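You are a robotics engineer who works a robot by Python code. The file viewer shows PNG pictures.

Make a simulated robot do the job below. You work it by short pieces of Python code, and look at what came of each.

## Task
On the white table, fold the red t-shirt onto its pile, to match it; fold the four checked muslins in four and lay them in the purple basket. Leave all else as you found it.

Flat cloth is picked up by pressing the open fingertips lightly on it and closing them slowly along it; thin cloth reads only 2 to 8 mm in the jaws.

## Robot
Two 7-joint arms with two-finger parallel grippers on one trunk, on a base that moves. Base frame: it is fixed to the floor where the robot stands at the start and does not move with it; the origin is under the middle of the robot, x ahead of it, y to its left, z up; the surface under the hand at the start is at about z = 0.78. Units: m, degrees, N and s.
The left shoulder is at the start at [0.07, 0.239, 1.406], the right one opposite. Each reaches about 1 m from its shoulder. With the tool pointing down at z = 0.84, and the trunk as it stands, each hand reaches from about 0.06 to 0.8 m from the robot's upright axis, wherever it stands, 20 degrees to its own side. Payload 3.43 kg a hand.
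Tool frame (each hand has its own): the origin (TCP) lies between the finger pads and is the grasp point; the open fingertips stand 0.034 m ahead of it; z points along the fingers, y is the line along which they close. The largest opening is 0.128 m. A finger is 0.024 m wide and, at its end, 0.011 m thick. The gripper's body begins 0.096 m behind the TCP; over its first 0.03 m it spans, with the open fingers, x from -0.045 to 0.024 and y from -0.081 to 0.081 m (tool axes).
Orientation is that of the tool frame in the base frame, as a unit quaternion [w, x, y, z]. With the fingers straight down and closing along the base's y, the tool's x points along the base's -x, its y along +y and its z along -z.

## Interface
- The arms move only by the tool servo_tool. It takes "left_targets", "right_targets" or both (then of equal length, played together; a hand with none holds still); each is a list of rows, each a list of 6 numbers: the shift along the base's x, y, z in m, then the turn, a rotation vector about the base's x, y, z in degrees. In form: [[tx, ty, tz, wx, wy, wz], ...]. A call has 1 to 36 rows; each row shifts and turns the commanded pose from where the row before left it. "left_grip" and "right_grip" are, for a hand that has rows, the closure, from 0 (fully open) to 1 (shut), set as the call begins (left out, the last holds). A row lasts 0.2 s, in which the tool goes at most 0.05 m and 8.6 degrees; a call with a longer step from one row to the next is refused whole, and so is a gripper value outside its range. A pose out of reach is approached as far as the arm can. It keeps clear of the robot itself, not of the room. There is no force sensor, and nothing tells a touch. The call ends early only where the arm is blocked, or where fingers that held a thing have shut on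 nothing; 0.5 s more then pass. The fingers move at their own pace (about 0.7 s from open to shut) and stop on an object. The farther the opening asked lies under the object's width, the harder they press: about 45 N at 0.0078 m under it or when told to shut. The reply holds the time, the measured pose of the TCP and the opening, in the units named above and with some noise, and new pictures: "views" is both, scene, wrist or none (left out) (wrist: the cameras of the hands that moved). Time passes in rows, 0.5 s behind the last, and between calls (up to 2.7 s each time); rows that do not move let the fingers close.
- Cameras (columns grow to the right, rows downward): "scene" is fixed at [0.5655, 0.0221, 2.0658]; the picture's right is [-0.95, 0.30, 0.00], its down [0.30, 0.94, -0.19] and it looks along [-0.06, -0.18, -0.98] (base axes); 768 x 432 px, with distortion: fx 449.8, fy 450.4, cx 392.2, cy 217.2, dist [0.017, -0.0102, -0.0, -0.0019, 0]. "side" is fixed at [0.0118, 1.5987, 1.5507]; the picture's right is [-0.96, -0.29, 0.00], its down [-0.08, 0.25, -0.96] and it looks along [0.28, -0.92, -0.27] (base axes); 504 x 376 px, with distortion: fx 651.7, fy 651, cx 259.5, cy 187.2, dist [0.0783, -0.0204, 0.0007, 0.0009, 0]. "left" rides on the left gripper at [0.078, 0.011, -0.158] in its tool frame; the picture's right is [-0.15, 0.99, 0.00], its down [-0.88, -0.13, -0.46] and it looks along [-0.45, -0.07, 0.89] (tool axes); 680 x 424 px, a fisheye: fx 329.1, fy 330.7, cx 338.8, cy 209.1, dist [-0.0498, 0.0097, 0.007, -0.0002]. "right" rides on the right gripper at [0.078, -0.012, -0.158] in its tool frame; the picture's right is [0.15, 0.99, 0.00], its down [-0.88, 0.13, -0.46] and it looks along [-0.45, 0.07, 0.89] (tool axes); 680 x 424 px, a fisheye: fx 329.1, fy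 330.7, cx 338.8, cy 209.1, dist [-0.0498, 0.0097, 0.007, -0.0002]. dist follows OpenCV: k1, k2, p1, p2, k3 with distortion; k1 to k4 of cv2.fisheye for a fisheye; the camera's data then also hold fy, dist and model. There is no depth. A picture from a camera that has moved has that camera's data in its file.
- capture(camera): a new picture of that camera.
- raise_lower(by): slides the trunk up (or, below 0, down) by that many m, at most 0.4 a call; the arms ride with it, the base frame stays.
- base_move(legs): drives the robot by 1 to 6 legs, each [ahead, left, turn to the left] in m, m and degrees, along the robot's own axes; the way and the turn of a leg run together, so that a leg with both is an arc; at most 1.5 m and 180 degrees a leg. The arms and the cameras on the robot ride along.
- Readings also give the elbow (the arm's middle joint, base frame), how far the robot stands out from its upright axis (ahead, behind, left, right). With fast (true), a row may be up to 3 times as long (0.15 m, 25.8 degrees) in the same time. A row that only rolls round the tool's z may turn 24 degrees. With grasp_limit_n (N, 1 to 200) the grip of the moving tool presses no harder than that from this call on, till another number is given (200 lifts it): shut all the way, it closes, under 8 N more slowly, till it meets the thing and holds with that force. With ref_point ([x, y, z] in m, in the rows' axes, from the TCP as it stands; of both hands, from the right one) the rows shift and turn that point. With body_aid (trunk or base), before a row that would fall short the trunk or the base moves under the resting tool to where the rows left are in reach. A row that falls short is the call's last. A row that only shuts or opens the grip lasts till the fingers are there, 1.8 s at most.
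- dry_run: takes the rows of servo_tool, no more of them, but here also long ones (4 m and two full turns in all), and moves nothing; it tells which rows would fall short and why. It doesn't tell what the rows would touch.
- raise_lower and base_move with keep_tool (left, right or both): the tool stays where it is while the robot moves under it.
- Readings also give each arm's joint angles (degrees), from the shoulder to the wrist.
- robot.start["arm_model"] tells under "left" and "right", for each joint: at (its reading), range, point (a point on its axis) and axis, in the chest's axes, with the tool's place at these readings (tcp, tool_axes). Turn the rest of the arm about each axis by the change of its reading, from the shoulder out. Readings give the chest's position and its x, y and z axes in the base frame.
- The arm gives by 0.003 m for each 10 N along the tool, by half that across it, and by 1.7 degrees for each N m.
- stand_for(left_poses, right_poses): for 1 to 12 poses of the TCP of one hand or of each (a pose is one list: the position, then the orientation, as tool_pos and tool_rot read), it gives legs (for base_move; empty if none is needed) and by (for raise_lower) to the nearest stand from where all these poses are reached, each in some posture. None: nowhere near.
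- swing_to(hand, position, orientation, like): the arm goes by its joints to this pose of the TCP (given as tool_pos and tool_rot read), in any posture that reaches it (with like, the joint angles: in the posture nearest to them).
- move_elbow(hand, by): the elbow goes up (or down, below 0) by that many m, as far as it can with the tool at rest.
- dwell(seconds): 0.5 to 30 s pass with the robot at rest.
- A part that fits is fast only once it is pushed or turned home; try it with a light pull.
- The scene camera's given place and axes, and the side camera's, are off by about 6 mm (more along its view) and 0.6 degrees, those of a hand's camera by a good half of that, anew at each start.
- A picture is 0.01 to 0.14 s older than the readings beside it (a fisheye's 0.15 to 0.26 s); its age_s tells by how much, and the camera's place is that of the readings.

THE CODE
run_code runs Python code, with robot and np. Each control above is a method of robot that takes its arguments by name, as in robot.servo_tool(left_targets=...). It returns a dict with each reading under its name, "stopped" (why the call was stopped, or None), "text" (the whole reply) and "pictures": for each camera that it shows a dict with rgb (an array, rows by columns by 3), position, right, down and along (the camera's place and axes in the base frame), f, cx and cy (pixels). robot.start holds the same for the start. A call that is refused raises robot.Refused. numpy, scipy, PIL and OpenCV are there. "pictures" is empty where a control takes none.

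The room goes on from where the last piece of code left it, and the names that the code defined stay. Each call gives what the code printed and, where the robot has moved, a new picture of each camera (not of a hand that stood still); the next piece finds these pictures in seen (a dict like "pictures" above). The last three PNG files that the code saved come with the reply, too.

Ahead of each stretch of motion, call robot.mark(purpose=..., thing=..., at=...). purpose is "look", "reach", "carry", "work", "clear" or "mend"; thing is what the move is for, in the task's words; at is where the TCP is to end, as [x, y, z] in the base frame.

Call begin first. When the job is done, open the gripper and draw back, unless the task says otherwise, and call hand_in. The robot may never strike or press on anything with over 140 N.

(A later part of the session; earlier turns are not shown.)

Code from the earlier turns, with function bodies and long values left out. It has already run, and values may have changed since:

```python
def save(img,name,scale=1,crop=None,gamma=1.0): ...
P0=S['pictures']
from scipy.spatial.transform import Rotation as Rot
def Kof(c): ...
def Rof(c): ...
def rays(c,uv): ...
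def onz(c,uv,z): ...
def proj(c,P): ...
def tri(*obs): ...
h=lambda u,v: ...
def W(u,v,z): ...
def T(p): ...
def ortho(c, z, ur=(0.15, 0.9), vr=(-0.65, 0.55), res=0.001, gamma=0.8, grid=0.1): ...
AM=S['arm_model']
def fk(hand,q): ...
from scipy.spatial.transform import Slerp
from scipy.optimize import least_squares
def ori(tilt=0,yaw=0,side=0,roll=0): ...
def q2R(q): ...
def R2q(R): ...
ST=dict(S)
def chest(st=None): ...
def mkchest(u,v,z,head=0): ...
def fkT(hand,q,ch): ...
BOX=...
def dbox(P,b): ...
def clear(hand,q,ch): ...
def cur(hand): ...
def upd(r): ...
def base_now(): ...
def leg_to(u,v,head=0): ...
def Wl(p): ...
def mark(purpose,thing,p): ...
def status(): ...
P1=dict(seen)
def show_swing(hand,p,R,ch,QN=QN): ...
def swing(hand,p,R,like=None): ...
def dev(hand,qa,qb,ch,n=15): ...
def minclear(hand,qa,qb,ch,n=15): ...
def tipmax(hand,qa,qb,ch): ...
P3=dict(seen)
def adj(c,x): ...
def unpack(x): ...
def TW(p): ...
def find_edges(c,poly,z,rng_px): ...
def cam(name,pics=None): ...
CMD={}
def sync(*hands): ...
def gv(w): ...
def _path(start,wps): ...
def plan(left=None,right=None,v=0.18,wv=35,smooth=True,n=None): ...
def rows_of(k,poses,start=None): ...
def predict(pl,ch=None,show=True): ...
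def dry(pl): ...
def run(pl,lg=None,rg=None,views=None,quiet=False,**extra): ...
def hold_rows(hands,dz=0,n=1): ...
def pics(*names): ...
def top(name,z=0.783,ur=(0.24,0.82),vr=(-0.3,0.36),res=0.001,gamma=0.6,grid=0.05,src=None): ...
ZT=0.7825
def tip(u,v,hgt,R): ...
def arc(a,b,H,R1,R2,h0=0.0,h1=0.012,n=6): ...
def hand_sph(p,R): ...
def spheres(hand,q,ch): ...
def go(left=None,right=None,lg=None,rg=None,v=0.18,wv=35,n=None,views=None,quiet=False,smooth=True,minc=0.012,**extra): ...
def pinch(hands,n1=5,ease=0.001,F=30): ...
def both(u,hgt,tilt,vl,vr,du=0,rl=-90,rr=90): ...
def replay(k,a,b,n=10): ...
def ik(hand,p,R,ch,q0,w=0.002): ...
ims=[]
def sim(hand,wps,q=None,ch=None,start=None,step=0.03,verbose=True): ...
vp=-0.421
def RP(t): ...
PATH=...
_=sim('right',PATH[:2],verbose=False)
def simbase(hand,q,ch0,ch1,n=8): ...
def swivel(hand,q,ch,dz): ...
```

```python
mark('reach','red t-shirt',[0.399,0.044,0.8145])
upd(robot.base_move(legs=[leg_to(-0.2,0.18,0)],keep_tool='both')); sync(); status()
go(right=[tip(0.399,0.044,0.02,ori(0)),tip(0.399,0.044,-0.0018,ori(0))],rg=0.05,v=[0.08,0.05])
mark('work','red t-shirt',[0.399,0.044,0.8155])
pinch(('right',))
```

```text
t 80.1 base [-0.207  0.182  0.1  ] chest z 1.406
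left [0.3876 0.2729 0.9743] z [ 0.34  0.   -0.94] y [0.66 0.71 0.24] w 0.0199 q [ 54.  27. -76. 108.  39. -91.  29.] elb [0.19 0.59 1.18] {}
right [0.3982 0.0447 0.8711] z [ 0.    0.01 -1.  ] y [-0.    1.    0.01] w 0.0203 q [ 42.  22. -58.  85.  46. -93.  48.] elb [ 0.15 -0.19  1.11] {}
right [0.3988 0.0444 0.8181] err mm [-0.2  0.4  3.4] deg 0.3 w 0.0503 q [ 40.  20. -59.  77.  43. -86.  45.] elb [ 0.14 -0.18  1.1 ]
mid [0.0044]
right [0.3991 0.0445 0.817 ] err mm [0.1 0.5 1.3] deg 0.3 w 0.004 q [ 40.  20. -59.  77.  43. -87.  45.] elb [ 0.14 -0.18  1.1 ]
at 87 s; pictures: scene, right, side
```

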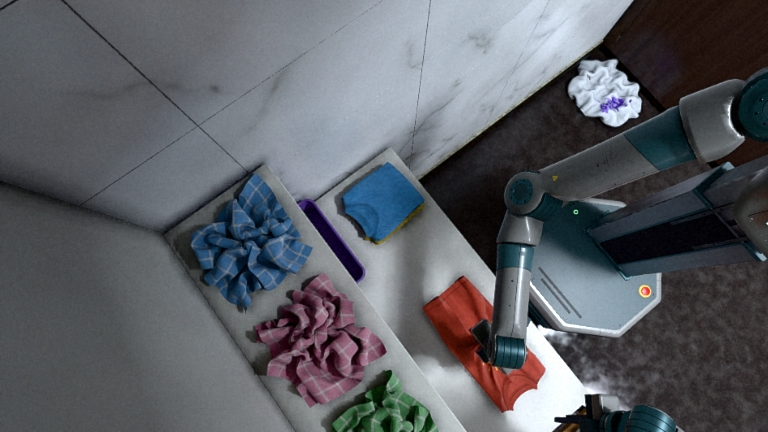

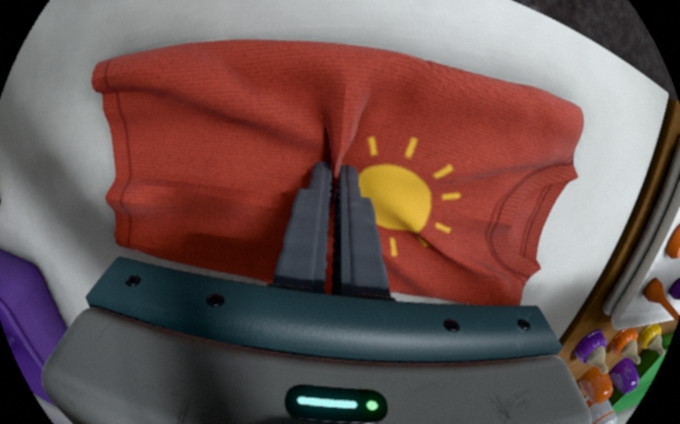

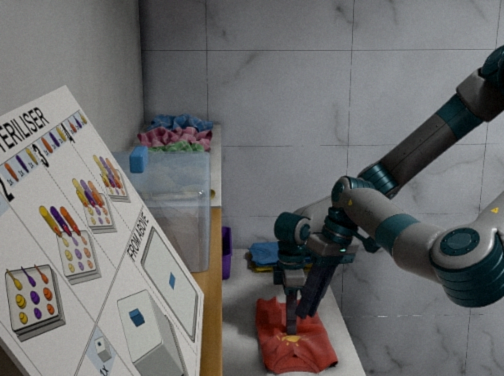

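```python
C=pics('scene');sc=cam('scene',P1)
# wall: floor line and shelf junction
print('floor line',T(onz(sc,[(421,180),(500,121),(600,45)],0.0)).round(3))
print('shelf back corner',T(onz(sc,[(164,233),(262,164)],1.2)).round(3))
print('table corner',T(onz(sc,[(391,148)],0.782)).round(3))
print('right cam floor line',T(onz(cam('right',P1),[(213,58),(215,10)],0.0)).round(3))
def armarm(qL,qR,ch):
    A,ra=spheres('left',qL,ch);B,rb=spheres('right',qR,ch)
    D=np.linalg.norm(A[:,None]-B[None],axis=2)-ra[:,None]-rb[None]; i,j=np.unravel_index(D.argmin(),D.shape)
    c,Cc=ch; body=((-0.13,-0.17,-0.29),(0.135,0.17,0.1))
    bl=(dbox((A[:-14].tolist()+A[-10:].tolist()-c)@Cc,body)-np.r_[ra[:-14],ra[-10:]]).min(); br=(dbox((B[:-14].tolist()+B[-10:].tolist()-c)@Cc,body)-np.r_[rb[:-14],rb[-10:]]).min()
    return round(float(D.min()),3),(int(i),int(j)),round(float(min(bl,br)),3)
def sim2(steps,qL=None,qR=None,ch=None,verbose=True,step=0.035):
    """steps: ('m',L,R) poses or None | ('b',chest,keep)"""
    ch=ch or chest(); q={'left':cur('left')[2] if qL is None else np.array(qL,float),'right':cur('right')[2] if qR is None else np.array(qR,float)}; worst={}
    for s in steps:
        mc={}
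        def note(e):
            for k in q:
                for a,b in clear(k,q[k],ch).items(): mc[k[0]+a]=min(mc.get(k[0]+a,9),b)
            aa=armarm(q['left'],q['right'],ch)
            if aa[0]<mc.get('arms',9): mc['arms']=aa[0]; mc['_p']=aa[1]
            mc['body']=min(mc.get('body',9),aa[2]); mc['-err']=min(mc.get('-err',9),round(0.05-e*10,3))
        P={k:fkT(k,q[k],ch)[:2] for k in q}
        if s[0]=='m':
            G={k:g for k,g in(('left',s[1]),('right',s[2])) if g is not None}
            n=max(2,*[max(int(np.linalg.norm(G[k][0]-P[k][0])/step),int(np.degrees(Rot.from_matrix(G[k][1]@P[k][1].T).magnitude())/9)) for k in G])
            SL={k:Slerp([0,1],Rot.from_matrix([P[k][1],G[k][1]])) for k in G}
            for t in np.linspace(0,1,n+1)[1:]:
                e=0
                for k in G: q[k],e_=ik(k,P[k][0]+(G[k][0]-P[k][0])*t,SL[k](t).as_matrix(),ch,q[k]); e=max(e,e_)
                note(e)
        elif s[0]=='b':
            c0=ch; sl=Slerp([0,1],Rot.from_matrix([c0[1],s[1][1]]))
            for t in np.linspace(0,1,7)[1:]:
                ch=(c0[0]+(s[1][0]-c0[0])*t,sl(t).as_matrix()); e=0
                if s[2]:
                    for k in (q if s[2] is True else [s[2]]): q[k],e_=ik(k,P[k][0],P[k][1],ch,q[k]); e=max(e,e_)
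                note(e)
        elif s[0]=='e':
            q[s[1]]=swivel(s[1],q[s[1]],ch,s[2]); note(0)
        for a,b in mc.items():
            if a!='_p': worst[a]=min(worst.get(a,9),b)
        if verbose:
            F={k:fkT(k,q[k],ch) for k in q}
            print(s[0],'L',F['left'][0].round(2),q['left'].round().astype(int),F['left'][2][3].round(2),'R',F['right'][0].round(2),q['right'].round().astype(int),F['right'][2][3].round(2),{a:b for a,b in mc.items() if (a!='_p' and b<0.04) or (a=='_p' and mc['arms']<0.04)})
    return q,worst
def pair(u,v,hgt,yaw,t,half=0.066,sl=15,sr=6):
    """two hands on a crest; yaw 0: crest along v, cameras on the left, fingers tilted t toward +u; sl/sr: wrists lean left"""
    Rz=Rot.from_euler('z',yaw,degrees=True).as_matrix(); o=[]
    for sg,s in((1,sl),(-1,sr)):
        R=Rz@Rot.from_euler('y',-t,degrees=True).as_matrix()@Rot.from_euler('x',-s,degrees=True).as_matrix()@ori(0,0,0,-90)
        c=np.array([u,v,0])+Rz@np.array([0,sg*half,0]); o.append(tip(c[0],c[1],hgt,R))
    return o
a=pair(0.399,0.044,0,90,0);print([(x[0].round(3),x[1][:,2].round(2),x[1][:,0].round(2)) for x in a])
def steps_for(b1,b2):
    return [('m',None,tip(0.42,0.044,0.05,ori(0))),('b',mkchest(*b1),True),('m',*pair(0.399,0.044,0.04,90,0)),('m',*pair(0.399,0.044,0,90,0)),('m',*pair(0.399,0.044,0.20,90,0)),
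      ('m',*pair(0.40,0.0,0.225,55,15)),('b',mkchest(*b2),False),('m',*pair(0.45,-0.421,0.225,2,35)),('m',*pair(0.385,-0.421,0.15,2,42)),('m',*pair(0.305,-0.421,0.045,2,45))]
_=sim2(steps_for((-0.1,0.08,1.405,0),(-0.2,0.04,1.405,-25)))
```

```text
floor line [[ 0.073 -0.556  0.   ]
 [-0.414 -0.554  0.   ]
 [-1.072 -0.558  0.   ]]
shelf back corner [[ 0.797 -0.55   1.2  ]
 [ 0.572 -0.551  1.2  ]]
table corner [[ 0.259 -0.543  0.782]]
right cam floor line [[ 0.272 -0.567  0.   ]
 [ 0.016 -0.587  0.   ]]
[(array([0.324, 0.044, 0.815]), array([ 0.26, -0.  , -0.97]), array([-0.97, -0.  , -0.26])), (array([0.461, 0.044, 0.816]), array([ 0.1 , -0.  , -0.99]), array([-0.99, -0.  , -0.1 ]))]
m L [0.38 0.27 0.98] [ 54  27 -76 108  39 -91  29] [0.19 0.59 1.18] R [0.42 0.04 0.87] [ 44  20 -57  78  45 -91  45] [ 0.17 -0.18  1.12] {}
b L [0.38 0.27 0.98] [ 47  45 -76 129  37 -90  33] [0.21 0.6  1.19] R [0.42 0.04 0.87] [ 37  14 -62  92  39 -98  60] [ 0.24 -0.24  1.08] {}
m L [0.32 0.04 0.86] [ 29  11 -74 106  17 -99  77] [0.18 0.37 1.04] R [0.46 0.04 0.86] [ 39  14 -63  87  35 -92  58] [ 0.24 -0.23  1.09] {'arms': -0.011, '_p': (0, 10)}
m L [0.32 0.04 0.82] [ 28  11 -76 101  15 -93  76] [0.17 0.37 1.03] R [0.46 0.04 0.82] [ 37  13 -64  82  33 -87  57] [ 0.23 -0.23  1.08] {'arms': 0.007, '_p': (11, 10)}
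m L [0.32 0.04 1.02] [  56   11  -84  122   45 -109  100] [0.32 0.37 1.17] R [0.46 0.04 1.02] [  50   15  -60  102   47 -109   67] [ 0.3  -0.25  1.15] {'arms': 0.007, '_p': (11, 10)}
m L [0.33 0.04 1.04] [  66    7  -94  122   48 -108   73] [0.36 0.34 1.23] R [ 0.45 -0.04  1.04] [  38   26  -43  118   44 -107   94] [ 0.23 -0.33  1.11] {'arms': 0.0, '_p': (11, 10)}
b L [ 0.17 -0.18  1.04] [  66    7  -94  122   48 -108   73] [0.33 0.08 1.23] R [ 0.24 -0.3   1.04] [  38   26  -43  118   44 -107   94] [-0.08 -0.47  1.11] {'rwall': 0.01, 'arms': 0.007, '_p': (11, 10)}
m L [ 0.43 -0.35  1.03] [  78    2 -102   76   42  -72   21] [0.33 0.03 1.31] R [ 0.43 -0.48  1.04] [ 44  22 -33  82  33 -75  93] [-0.03 -0.46  1.14] {'rwall': 0.004, 'arms': 0.003, '_p': (11, 10)}
m L [ 0.36 -0.35  0.96] [  70   -4 -109   78   28  -77   32] [0.3  0.01 1.25] R [ 0.36 -0.48  0.96] [ 29  27 -30  91  30 -62  94] [-0.13 -0.46  1.08] {'rwall': 0.015, 'arms': 0.007, '_p': (11, 10)}
m L [ 0.28 -0.35  0.85] [  58  -11 -116   69   18  -78   40] [ 0.23 -0.02  1.18] R [ 0.28 -0.48  0.85] [ 14  31 -28  90  28 -44  92] [-0.22 -0.44  1.05] {'rwall': 0.022, 'arms': 0.007, '_p': (11, 10)}
at 87 s; pictures: none, as the robot has not moved
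```

```python
BOX['wall']=((-2,-1,0),(1,-0.553,3))
def pr(u,v,hgt,yaw,t): return pair(u,v,hgt,yaw,t,half=0.067,sl=19,sr=6)
def steps_for(b1,b2):
    a=pr(0.399,0.044,0.04,90,0)
    return [('m',None,tip(0.42,0.044,0.05,ori(0)))]+([('b',mkchest(*b1),True)] if b1 else [])+[('m',tip(0.33,0.2,0.08,ori(19)),a[1]),('m',*a),('m',*pr(0.399,0.044,0,90,0)),('m',*pr(0.399,0.044,0.20,90,0)),
      ('m',*pr(0.42,0.03,0.225,60,15)),('b',mkchest(*b2),False),('m',*pr(0.45,-0.421,0.225,2,35)),('m',*pr(0.385,-0.421,0.15,2,42)),('m',*pr(0.305,-0.421,0.045,2,45))]
_=sim2(steps_for(None,(-0.2,0.10,1.405,-25)));print()
_=sim2(steps_for((-0.13,0.12,1.405,0),(-0.17,0.11,1.405,-28)))
```

```text
m L [0.38 0.27 0.98] [ 54  27 -76 108  39 -91  29] [0.19 0.59 1.18] R [0.42 0.04 0.87] [ 44  20 -57  78  45 -91  45] [ 0.17 -0.18  1.12] {}
m L [0.32 0.2  0.89] [ 37  17 -69 105  22 -95  71] [0.13 0.51 1.08] R [0.46 0.04 0.86] [ 45  18 -58  72  42 -84  43] [ 0.17 -0.16  1.12] {}
m L [0.32 0.04 0.85] [ 37  -4 -74  81  17 -90  73] [0.13 0.36 1.07] R [0.46 0.04 0.86] [ 45  18 -58  72  42 -84  43] [ 0.17 -0.16  1.12] {'arms': 0.015, '_p': (0, 10)}
m L [0.32 0.04 0.81] [ 36  -4 -75  75  15 -84  73] [0.12 0.36 1.07] R [0.46 0.04 0.82] [ 43  16 -59  66  40 -79  41] [ 0.17 -0.15  1.11] {'arms': 0.02, '_p': (4, 10), 'body': 0.035}
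m L [0.32 0.04 1.01] [  49   -4  -71   97   28 -109   78] [0.19 0.36 1.13] R [0.46 0.04 1.02] [  53   22  -53   88   49 -102   49] [ 0.21 -0.19  1.18] {'arms': 0.02, '_p': (4, 10)}
m L [0.35 0.06 1.04] [  59   -1  -79   98   35 -106   53] [0.24 0.38 1.19] R [ 0.47 -0.01  1.04] [ 45  28 -39  95  49 -98  72] [ 0.16 -0.24  1.15] {'arms': 0.016, '_p': (4, 10)}
b L [ 0.25 -0.24  1.04] [  59   -1  -79   98   35 -106   53] [0.28 0.1  1.19] R [ 0.33 -0.36  1.04] [ 45  28 -39  95  49 -98  72] [-0.05 -0.43  1.15] {'arms': 0.02, '_p': (4, 10)}
m L [ 0.43 -0.34  1.03] [ 70  -4 -88  65  33 -71  10] [0.3  0.06 1.26] R [ 0.43 -0.49  1.04] [ 46  23 -29  74  36 -72  85] [-0.03 -0.42  1.15] {'rwall': 0.03, 'arms': 0.014, '_p': (4, 10)}
m L [ 0.36 -0.34  0.96] [ 62  -8 -96  67  18 -74  21] [0.26 0.05 1.21] R [ 0.36 -0.49  0.96] [ 30  29 -25  84  36 -59  85] [-0.12 -0.41  1.09] {'rwall': 0.03, 'arms': 0.02, '_p': (4, 10)}
m L [ 0.28 -0.34  0.85] [  51  -15 -104   57    7  -71   30] [0.18 0.03 1.14] R [ 0.28 -0.49  0.85] [ 16  32 -23  83  38 -43  80] [-0.21 -0.4   1.06] {'rwall': 0.03, 'arms': 0.02, '_p': (4, 10)}

m L [0.38 0.27 0.98] [ 54  27 -76 108  39 -91  29] [0.19 0.59 1.18] R [0.42 0.04 0.87] [ 44  20 -57  78  45 -91  45] [ 0.17 -0.18  1.12] {}
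b L [0.38 0.27 0.98] [ 50  38 -76 123  38 -92  33] [0.21 0.6  1.18] R [0.42 0.04 0.87] [ 39  18 -60  89  42 -96  56] [ 0.21 -0.22  1.09] {}
m L [0.32 0.2  0.89] [ 31  26 -70 119  20 -98  74] [0.15 0.52 1.07] R [0.46 0.04 0.86] [ 40  17 -61  84  37 -90  53] [ 0.22 -0.21  1.1 ] {}
m L [0.32 0.04 0.85] [ 31   6 -76  99  14 -97  77] [0.17 0.37 1.04] R [0.46 0.04 0.86] [ 40  17 -61  84  37 -90  53] [ 0.22 -0.21  1.1 ] {'arms': 0.015, '_p': (0, 10)}
m L [0.32 0.04 0.81] [ 30   6 -77  94  12 -91  77] [0.16 0.37 1.04] R [0.46 0.04 0.82] [ 39  15 -62  79  36 -84  52] [ 0.21 -0.2   1.09] {'arms': 0.02, '_p': (4, 10)}
m L [0.32 0.04 1.01] [  55    6  -84  115   39 -109   97] [0.29 0.37 1.16] R [0.46 0.04 1.02] [  49   18  -55   99   47 -108   60] [ 0.26 -0.23  1.15] {'arms': 0.02, '_p': (4, 10)}
m L [0.35 0.06 1.04] [  66    7  -91  116   44 -106   71] [0.33 0.38 1.23] R [ 0.47 -0.01  1.04] [  40   24  -40  108   45 -104   82] [ 0.21 -0.27  1.12] {'arms': 0.016, '_p': (4, 10)}
b L [ 0.22 -0.17  1.04] [  66    7  -91  116   44 -106   71] [0.36 0.12 1.23] R [ 0.3  -0.29  1.04] [  40   24  -40  108   45 -104   82] [-0.05 -0.4   1.12] {'arms': 0.02, '_p': (4, 10)}
m L [ 0.43 -0.34  1.03] [  76   -2 -100   71   39  -70   21] [0.34 0.05 1.3 ] R [ 0.43 -0.49  1.04] [ 45  22 -28  76  36 -74  83] [-0.02 -0.4   1.14] {'rwall': 0.03, 'arms': 0.015, '_p': (4, 10)}
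m L [ 0.36 -0.34  0.96] [  68   -8 -107   71   26  -75   32] [0.3  0.03 1.24] R [ 0.36 -0.49  0.96] [ 29  27 -24  85  37 -61  81] [-0.12 -0.4   1.08] {'rwall': 0.03, 'arms': 0.02, '_p': (4, 10)}
m L [ 0.28 -0.34  0.85] [  56  -16 -115   59   16  -74   40] [0.22 0.01 1.17] R [ 0.28 -0.49  0.85] [ 15  31 -22  84  40 -44  75] [-0.21 -0.38  1.05] {'rwall': 0.03, 'arms': 0.02, '_p': (4, 10)}
at 87 s; pictures: none, as the robot has not moved
```

```python
mark('mend','red t-shirt',[0.399,0.044,0.8155])
run(hold_rows(('right',),0.0,3),rg=0.05,grasp_limit_n=7.5)
a=pr(0.399,0.044,0.04,90,0)
mark('reach','red t-shirt',a[1][0])
go(left=[tip(0.37,0.255,0.13,ori(20,0,0,-30)),tip(0.33,0.2,0.08,ori(19)),a[0]],right=[tip(0.402,0.044,0.04,ori(0)),a[1],a[1]],lg=0.05,v=0.15)
save(np.hstack([top('scene',0.788,ur=(0.24,0.66)),top('left',0.788,ur=(0.24,0.66)),top('right',0.788,ur=(0.24,0.66))]),'o.png')
```

```text
right [0.399  0.0441 0.8169] err mm [-0.   0.1  1.2] deg 0.3 w 0.0494 q [ 40.  20. -59.  77.  43. -87.  45.] elb [ 0.14 -0.18  1.1 ]
left [0.3206 0.0448 0.8546] err mm [-0.3  0.8 -0. ] deg 0.1 w 0.05 q [ 37.  -3. -74.  82.  17. -90.  74.] elb [0.13 0.37 1.07]
right [0.4621 0.0444 0.8567] err mm [-0.4  0.4  0.4] deg 0.2 w 0.0496 q [ 45.  18. -58.  73.  42. -84.  44.] elb [ 0.17 -0.17  1.12]
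at 92 s; pictures: scene, right, left, side, o.png
```

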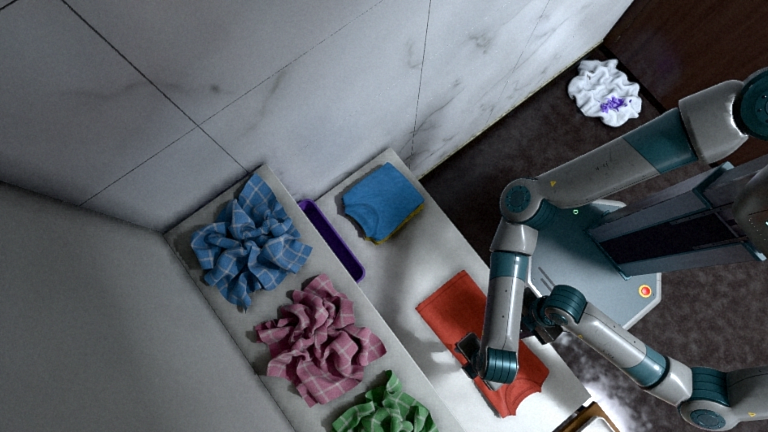

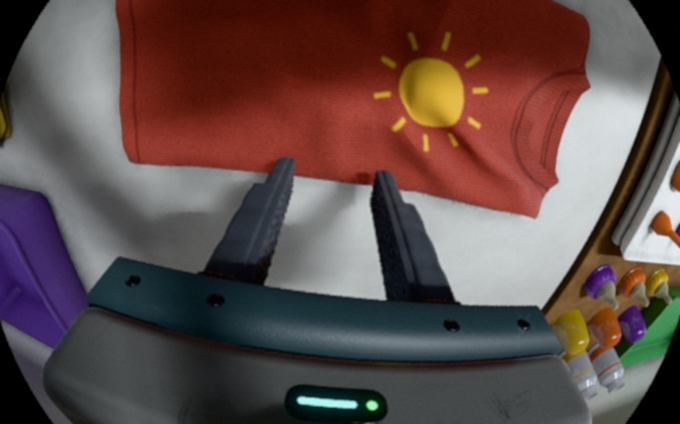

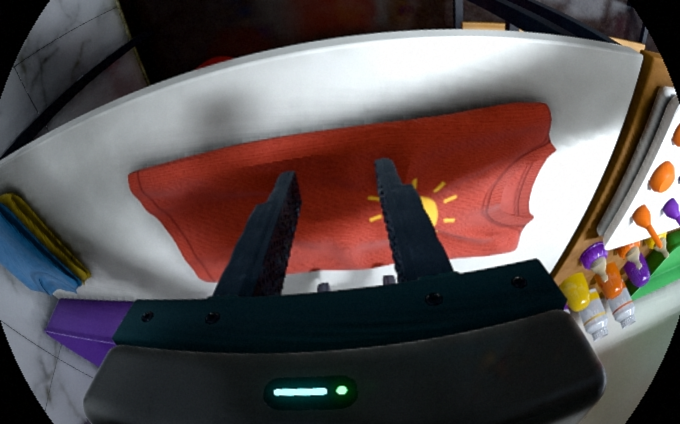

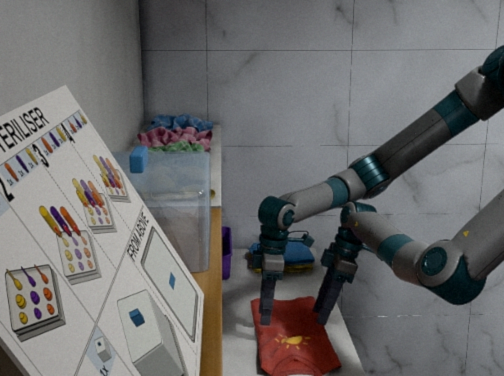

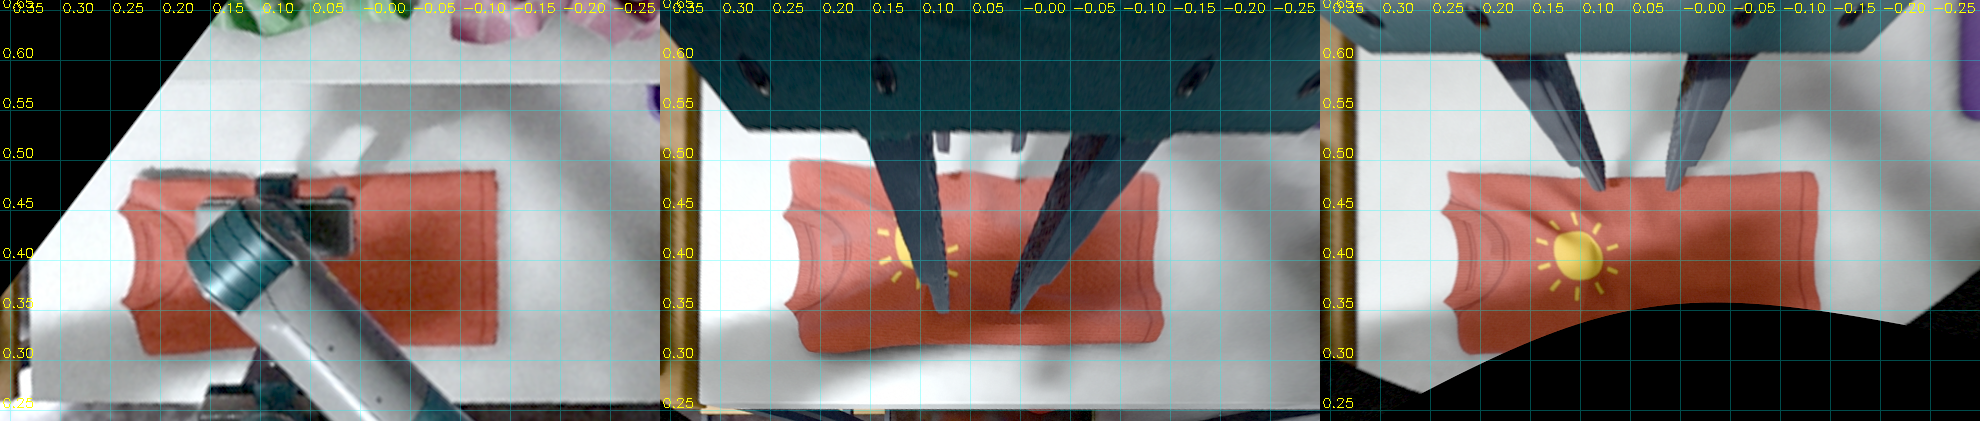

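```python
a=pr(0.399,0.042,0.015,90,0);b=pr(0.399,0.042,0.0,90,0)
b[0]=(b[0][0]+[0,0,0.002],b[0][1])
mark('reach','red t-shirt',b[1][0])
go(left=[a[0],b[0]],right=[a[1],b[1]],v=[0.08,0.04])
```

```text
left [0.32   0.0417 0.8198] err mm [-0.9 -0.3  3.2] deg 0.1 w 0.0498 q [ 36.  -4. -75.  77.  15. -85.  73.] elb [0.12 0.36 1.07]
right [0.4616 0.0432 0.8191] err mm [-0.8  1.2  2.8] deg 0.2 w 0.0496 q [ 43.  17. -59.  67.  40. -80.  41.] elb [ 0.17 -0.15  1.11]
at 93 s; pictures: scene, right, left, side
```

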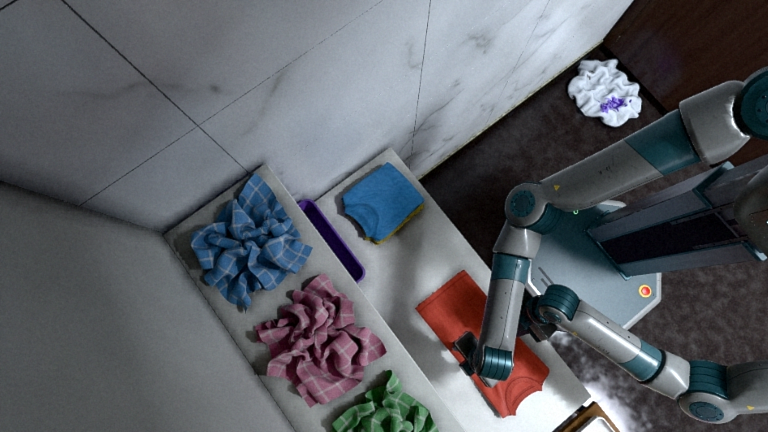

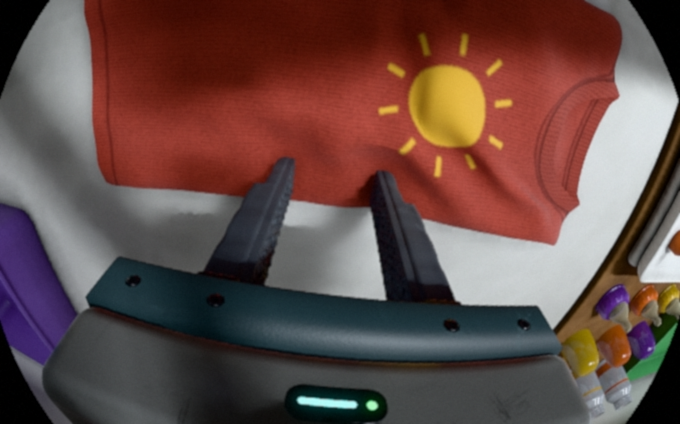

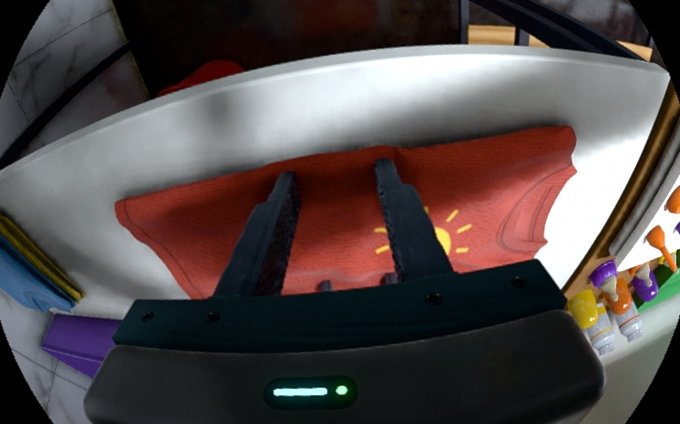

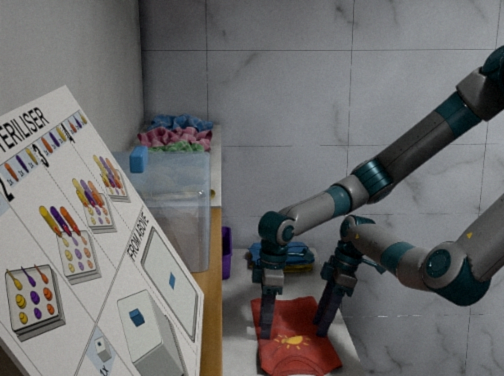

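```python
def pinch(hands,press=0.0018,n1=6,F=30):
    kw={k[0]+'g':0 for k in hands}
    pl={}
    for k in hands:
        dz=max(0,cur(k)[0][2]-CMD[k][0][2]-press)
        pl[k]=[(CMD[k][0]+np.array([0,0,dz]),CMD[k][1])]*n1
    run(pl,grasp_limit_n=7.5,quiet=True,**kw); print('mid',[ST[k+'_width'] for k in hands])
    return run(hold_rows(hands,0.001,2),grasp_limit_n=F,**kw)
mark('work','red t-shirt',b[1][0])
pinch(('left','right'))
```

```text
mid [0.0266, 0.027]
left [0.3207 0.0428 0.8199] err mm [-0.2  0.8  0.9] deg 0.2 w 0.0055 q [ 36.  -4. -75.  77.  15. -85.  73.] elb [0.12 0.36 1.07]
right [0.462  0.0428 0.8198] err mm [-0.4  0.8  1.5] deg 0.2 w 0.0061 q [ 43.  17. -58.  68.  40. -80.  41.] elb [ 0.17 -0.16  1.11]
at 96 s; pictures: scene, right, left, side
```

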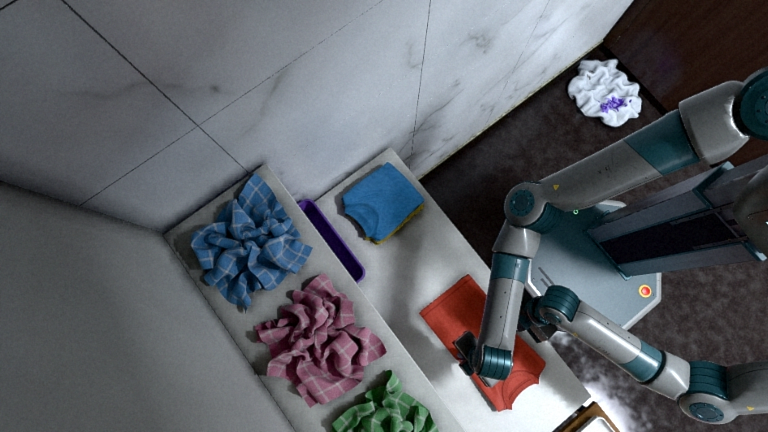

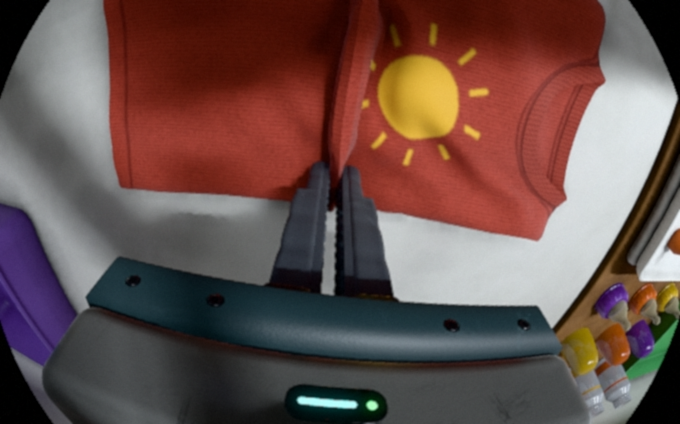

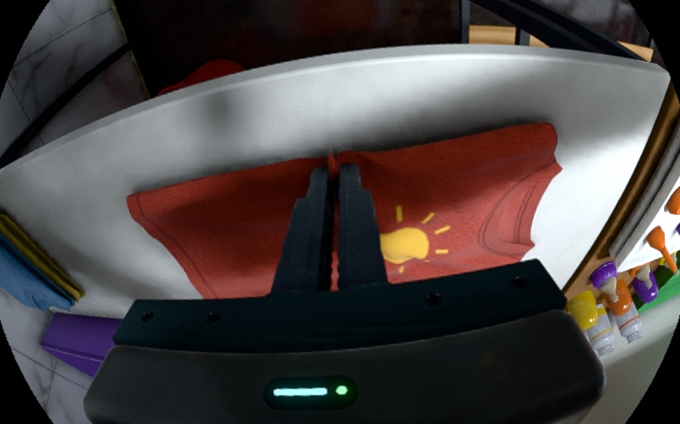

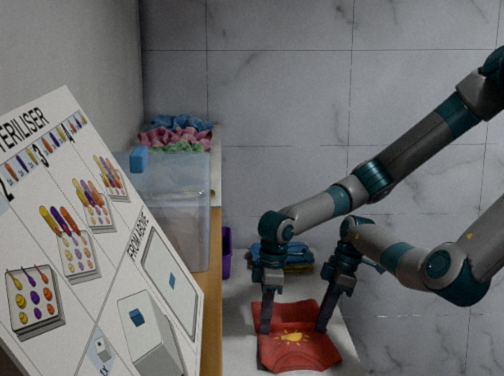

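```python
def prpath(f,keys,sub=4):
    L=[];R_=[];keys=np.array(keys,float)
    for a,b in zip(keys[:-1],keys[1:]):
        for t in np.linspace(0,1,sub+1)[1:]:
            l,r=f(*(a+(b-a)*t));L.append(l);R_.append(r)
    return dict(left=L,right=R_)
K=[(0.399,0.042,0.003,90,0),(0.399,0.042,0.195,90,0),(0.42,0.03,0.235,62,12)]
mark('carry','red t-shirt',pr(*K[-1])[1][0])
go(**prpath(pr,K),v=0.11,wv=30)
C=pics('side');save(C['side']['rgb'],'d.png',5,crop=(200,200,400,376),gamma=0.6)
```

```text
clearance {('right', 'shelf'): 0.039}
left [0.348  0.0611 1.049 ] err mm [0.1 0.4 0.1] deg 0.3 w 0.0053 q [  62.    0.  -81.  100.   41. -104.   59.] elb [0.25 0.39 1.21]
right [ 0.4721 -0.0063  1.051 ] err mm [-0.6 -0.3  0.4] deg 0.1 w 0.0059 q [  48.   27.  -41.   95.   50. -101.   71.] elb [ 0.18 -0.23  1.16]
at 101 s; pictures: scene, right, left, side, d.png
```

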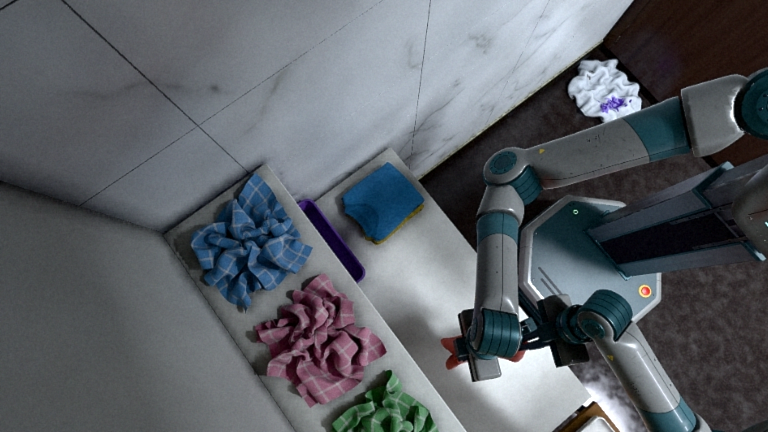

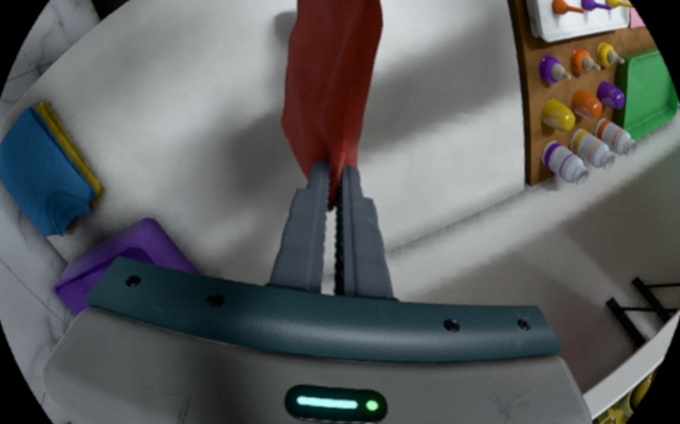

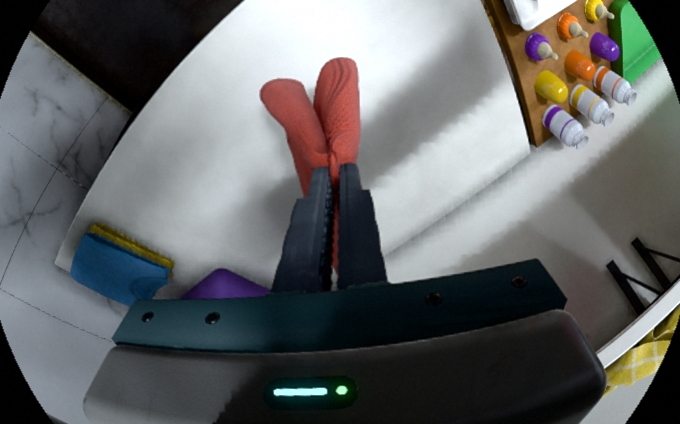

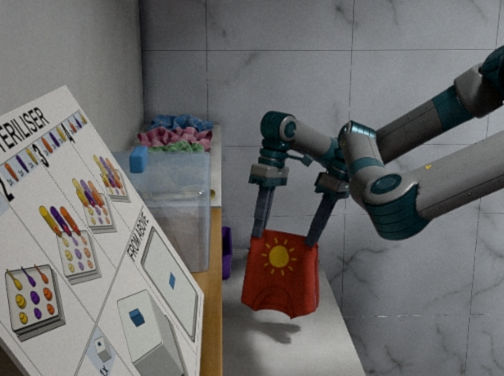

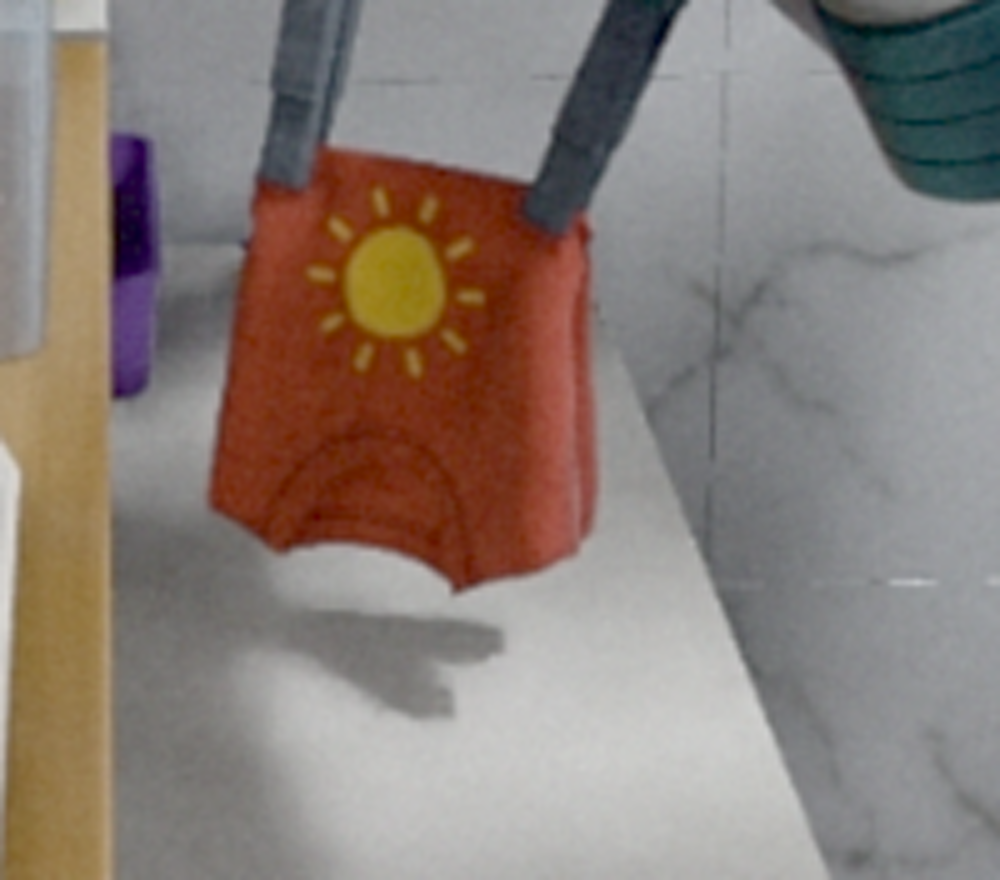

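```python
steps=[('b',mkchest(-0.2,0.10,1.405,-25),False),('m',*pr(0.47,-0.421,0.235,2,28)),('m',*pr(0.46,-0.421,0.19,2,32)),('m',*pr(0.39,-0.421,0.15,2,42)),('m',*pr(0.305,-0.421,0.045,2,45))]
q_,worst=sim2(steps)
if min(worst.values())>0.008:
    mark('carry','red t-shirt',pr(0.47,-0.421,0.235,2,28)[1][0])
    upd(robot.base_move(legs=[leg_to(-0.2,0.10,-25)])); sync(); status()
    tl=[cur(k)[0]+0.034*cur(k)[1][:,2] for k in('left','right')]; c=(tl[0]+tl[1])/2; d=tl[0]-tl[1]; yaw=np.degrees(np.arctan2(-d[0],d[1])); print(c,yaw,np.linalg.norm(d))
    K=[(c[0],c[1],c[2]-ZT,yaw,12),(0.40,-0.36,0.235,15,22),(0.47,-0.421,0.235,2,28)]
    go(**prpath(pr,K,3),v=0.13,wv=30)
    C=pics('side');save(C['side']['rgb'],'d.png',5,crop=(200,150,400,326),gamma=0.6)
```

```text
b L [ 0.24 -0.24  1.05] [  62    0  -81  100   41 -104   59] [0.3  0.1  1.21] R [ 0.33 -0.35  1.06] [  48   27  -41   95   50 -101   71] [-0.04 -0.43  1.16] {'arms': 0.02, '_p': (4, 10)}
m L [ 0.45 -0.34  1.05] [ 73  -4 -87  60  44 -67   3] [0.3  0.06 1.28] R [ 0.46 -0.48  1.05] [ 54  20 -33  64  37 -77  83] [ 0.02 -0.41  1.19] {'rwall': 0.03, 'arms': 0.014, '_p': (4, 10)}
m L [ 0.44 -0.34  1.  ] [ 69  -5 -90  59  37 -65   8] [0.29 0.06 1.25] R [ 0.44 -0.49  1.  ] [ 48  21 -32  67  36 -70  83] [-0.01 -0.41  1.15] {'rwall': 0.03, 'arms': 0.02, '_p': (4, 10)}
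m L [ 0.37 -0.34  0.96] [ 63  -8 -98  67  20 -72  22] [0.26 0.05 1.21] R [ 0.37 -0.49  0.96] [ 31  29 -27  83  36 -59  85] [-0.12 -0.42  1.09] {'rwall': 0.03, 'arms': 0.02, '_p': (4, 10)}
m L [ 0.28 -0.34  0.85] [  52  -15 -106   57    9  -71   31] [0.19 0.03 1.15] R [ 0.28 -0.49  0.85] [ 16  32 -25  83  38 -42  81] [-0.21 -0.4   1.06] {'rwall': 0.03, 'arms': 0.02, '_p': (4, 10)}
t 102.9 base [ -0.198   0.097 -24.9  ] chest z 1.405
left [ 0.2511 -0.2442  1.0488] z [ 0.35 -0.14 -0.93] y [0.78 0.58 0.21] w 0.0051 q [  62.    0.  -81.  100.   41. -104.   59.] elb [0.3  0.1  1.21] {}
right [ 0.3351 -0.3578  1.0506] z [ 0.23  0.04 -0.97] y [0.78 0.59 0.21] w 0.0059 q [  48.   27.  -41.   95.   50. -101.   71.] elb [-0.03 -0.44  1.16] {'wall': 0.043}
[ 0.3029 -0.3028  1.0174] 36.652276369589906 0.13385040416679164
clearance {('right', 'wall'): 0.03}
left [ 0.4527 -0.3427  1.0464] err mm [0.5 0.8 0.5] deg 0.2 w 0.0051 q [ 72.  -2. -86.  64.  42. -69.   5.] elb [0.32 0.07 1.28]
right [ 0.4571 -0.4839  1.0475] err mm [0.8 1.1 0.1] deg 0.3 w 0.0059 q [ 52.  20. -31.  68.  36. -80.  85.] elb [ 0.02 -0.41  1.18]
at 106 s; pictures: scene, right, left, side, d.png
```

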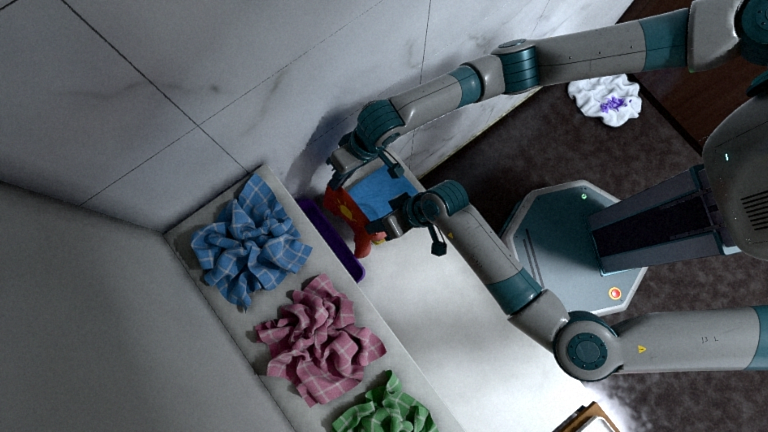

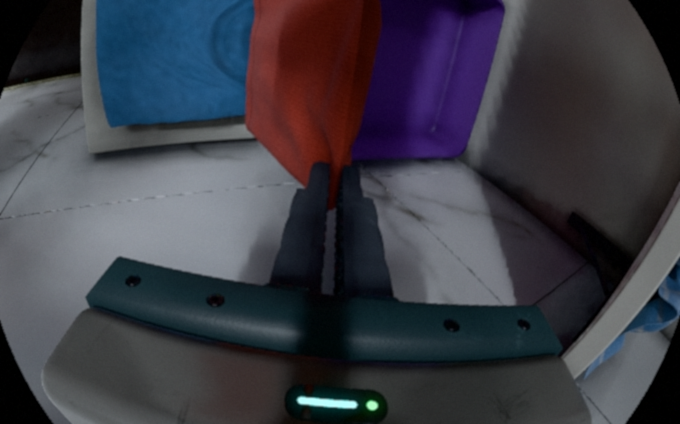

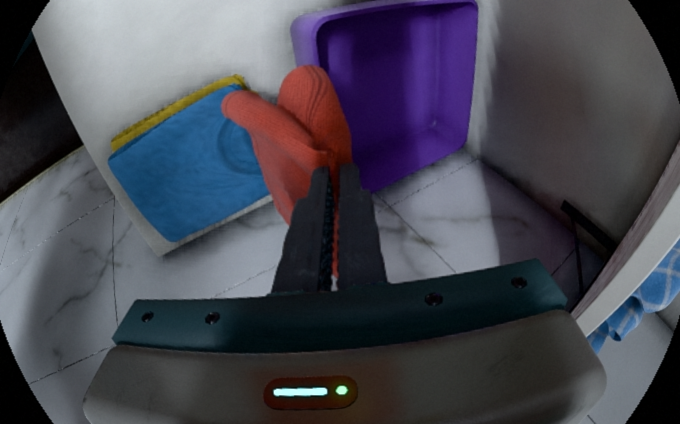

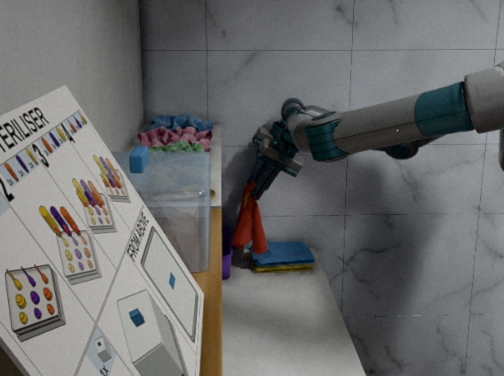

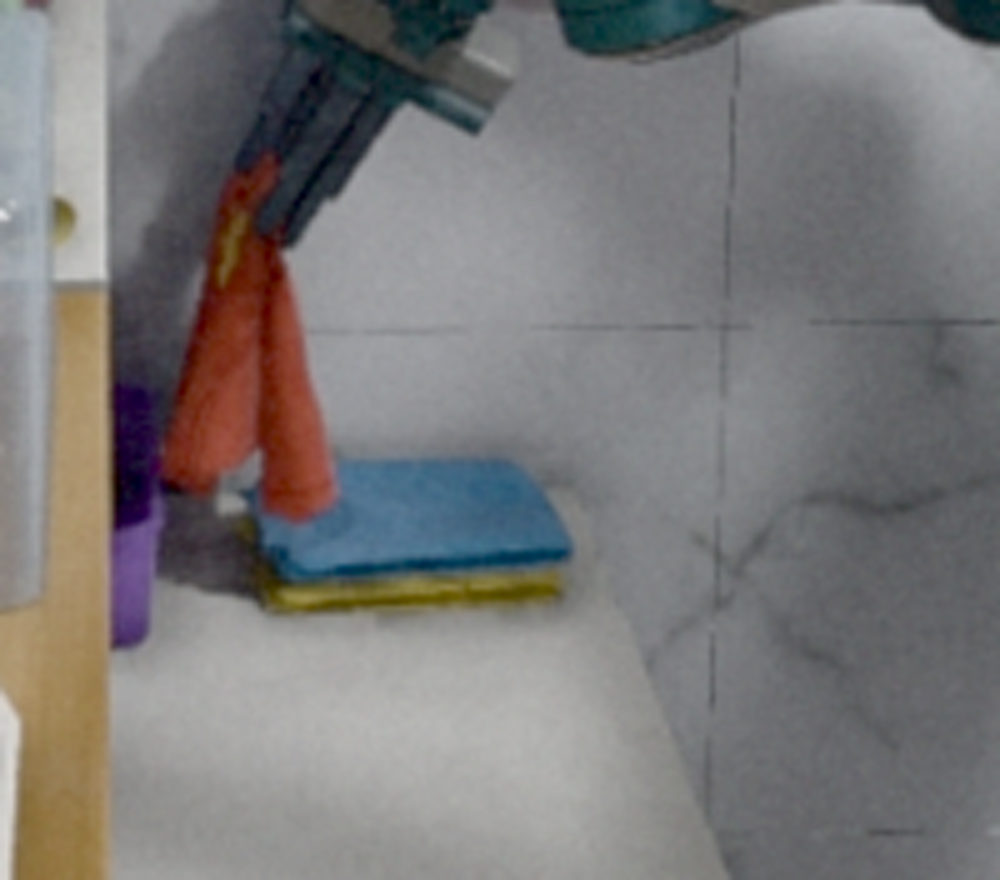

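```python
K=[(0.47,-0.421,0.235,2,28),(0.485,-0.421,0.197,2,33),(0.455,-0.421,0.178,2,38),(0.40,-0.421,0.146,2,43),(0.345,-0.422,0.09,2,45),(0.310,-0.423,0.048,2,45)]
mark('carry','red t-shirt',pr(*K[-1])[1][0])
go(**prpath(pr,K,2),v=0.09,wv=30)
C=pics('side');save(C['side']['rgb'],'d.png',6,crop=(210,190,380,300),gamma=0.6)
save(np.hstack([ortho(cam('scene',s_),0.82,ur=(0.22,0.58),vr=(-0.58,-0.26),res=0.0007,gamma=0.55,grid=0.05) for s_ in (pics('scene'),P1)]),'o.png')
```

```text
clearance {('right', 'wall'): 0.028}
left [ 0.2864 -0.3439  0.8541] err mm [1.8 1.9 0.9] deg 0.3 w 0.0051 q [  52.  -14. -105.   59.    8.  -73.   31.] elb [0.2  0.03 1.15]
right [ 0.2892 -0.4853  0.8553] err mm [0.8 1.9 0.9] deg 0.3 w 0.0059 q [ 16.  33. -24.  86.  37. -43.  82.] elb [-0.21 -0.4   1.06]
at 111 s; pictures: scene, right, left, side, d.png, o.png
```

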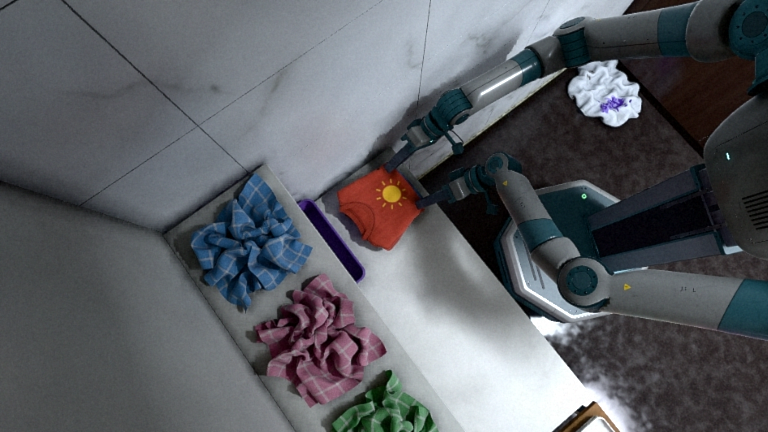

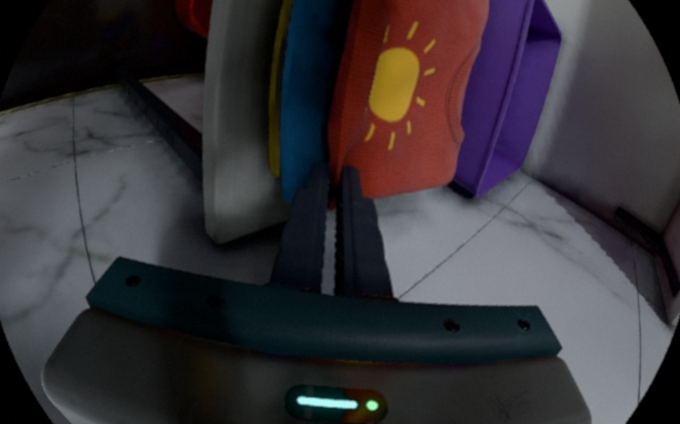

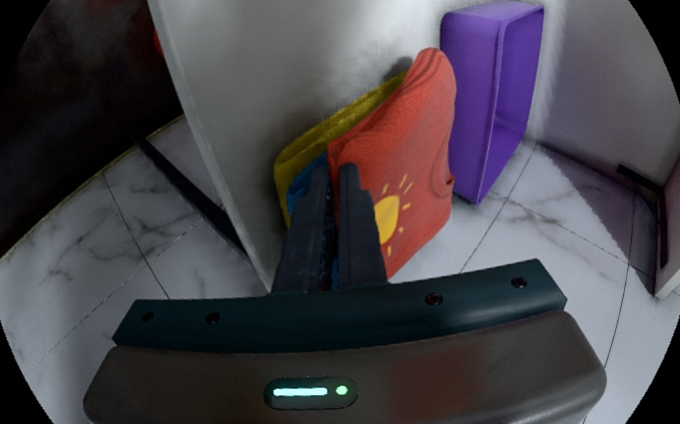

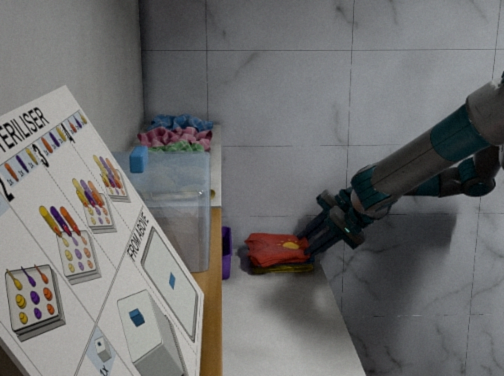

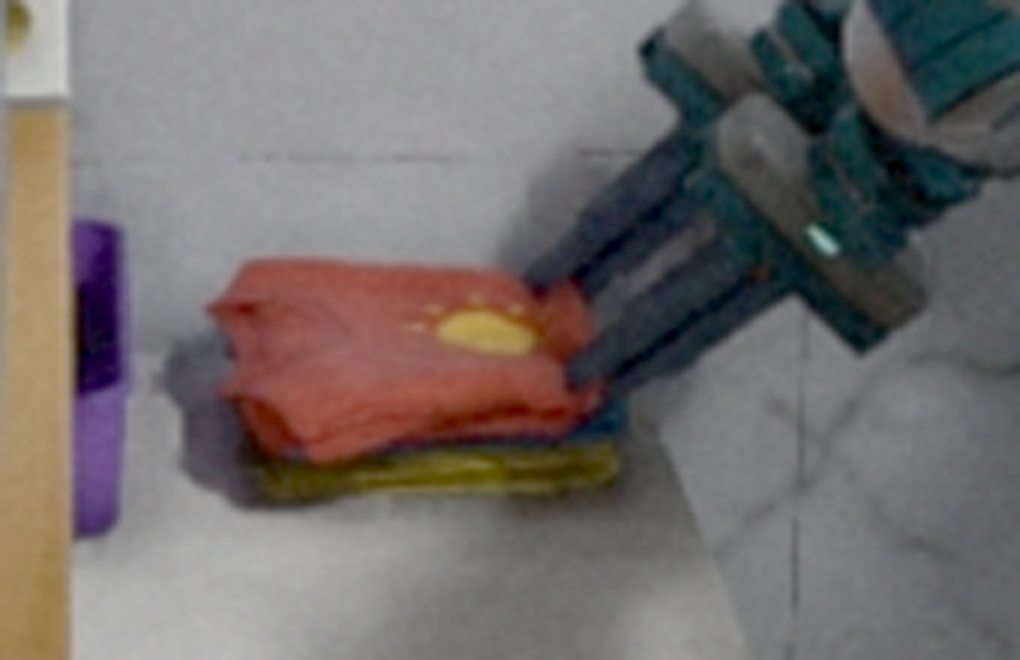

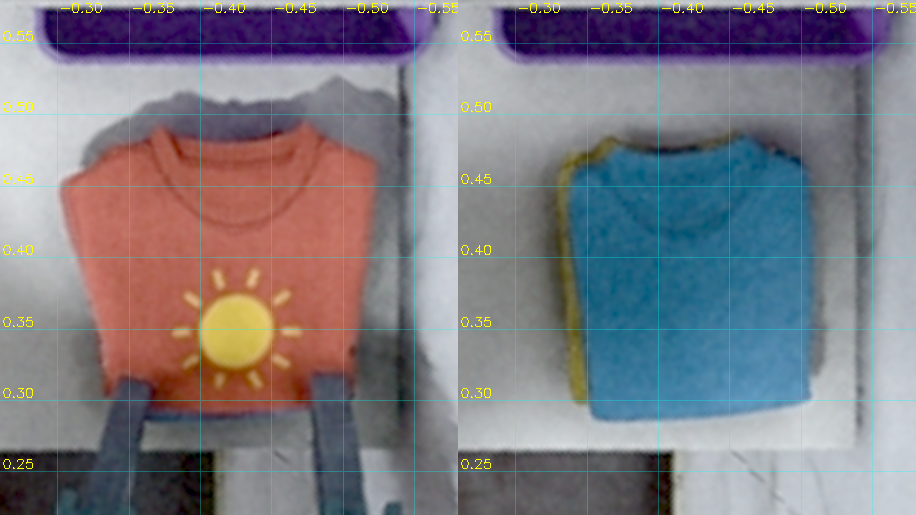

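```python
def avg(name,n=6):
    L=[pics(name)[name] for i in range(n)]; d=dict(L[0]); d['rgb']=np.mean([l['rgb'] for l in L],0).round().astype(np.uint8); return d
C={n:avg(n) for n in('scene','side','left','right')}
save(C['side']['rgb'],'d.png',12,crop=(232,215,332,285),gamma=0.55)
save(C['scene']['rgb'],'s.png',9,crop=(320,150,440,260),gamma=0.6)
save(np.hstack([C['left']['rgb'][20:300,250:500],C['right']['rgb'][0:280,250:500]]),'l.png',3.4,gamma=0.6)
```

```text
at 111 s; pictures: d.png, s.png, l.png
```

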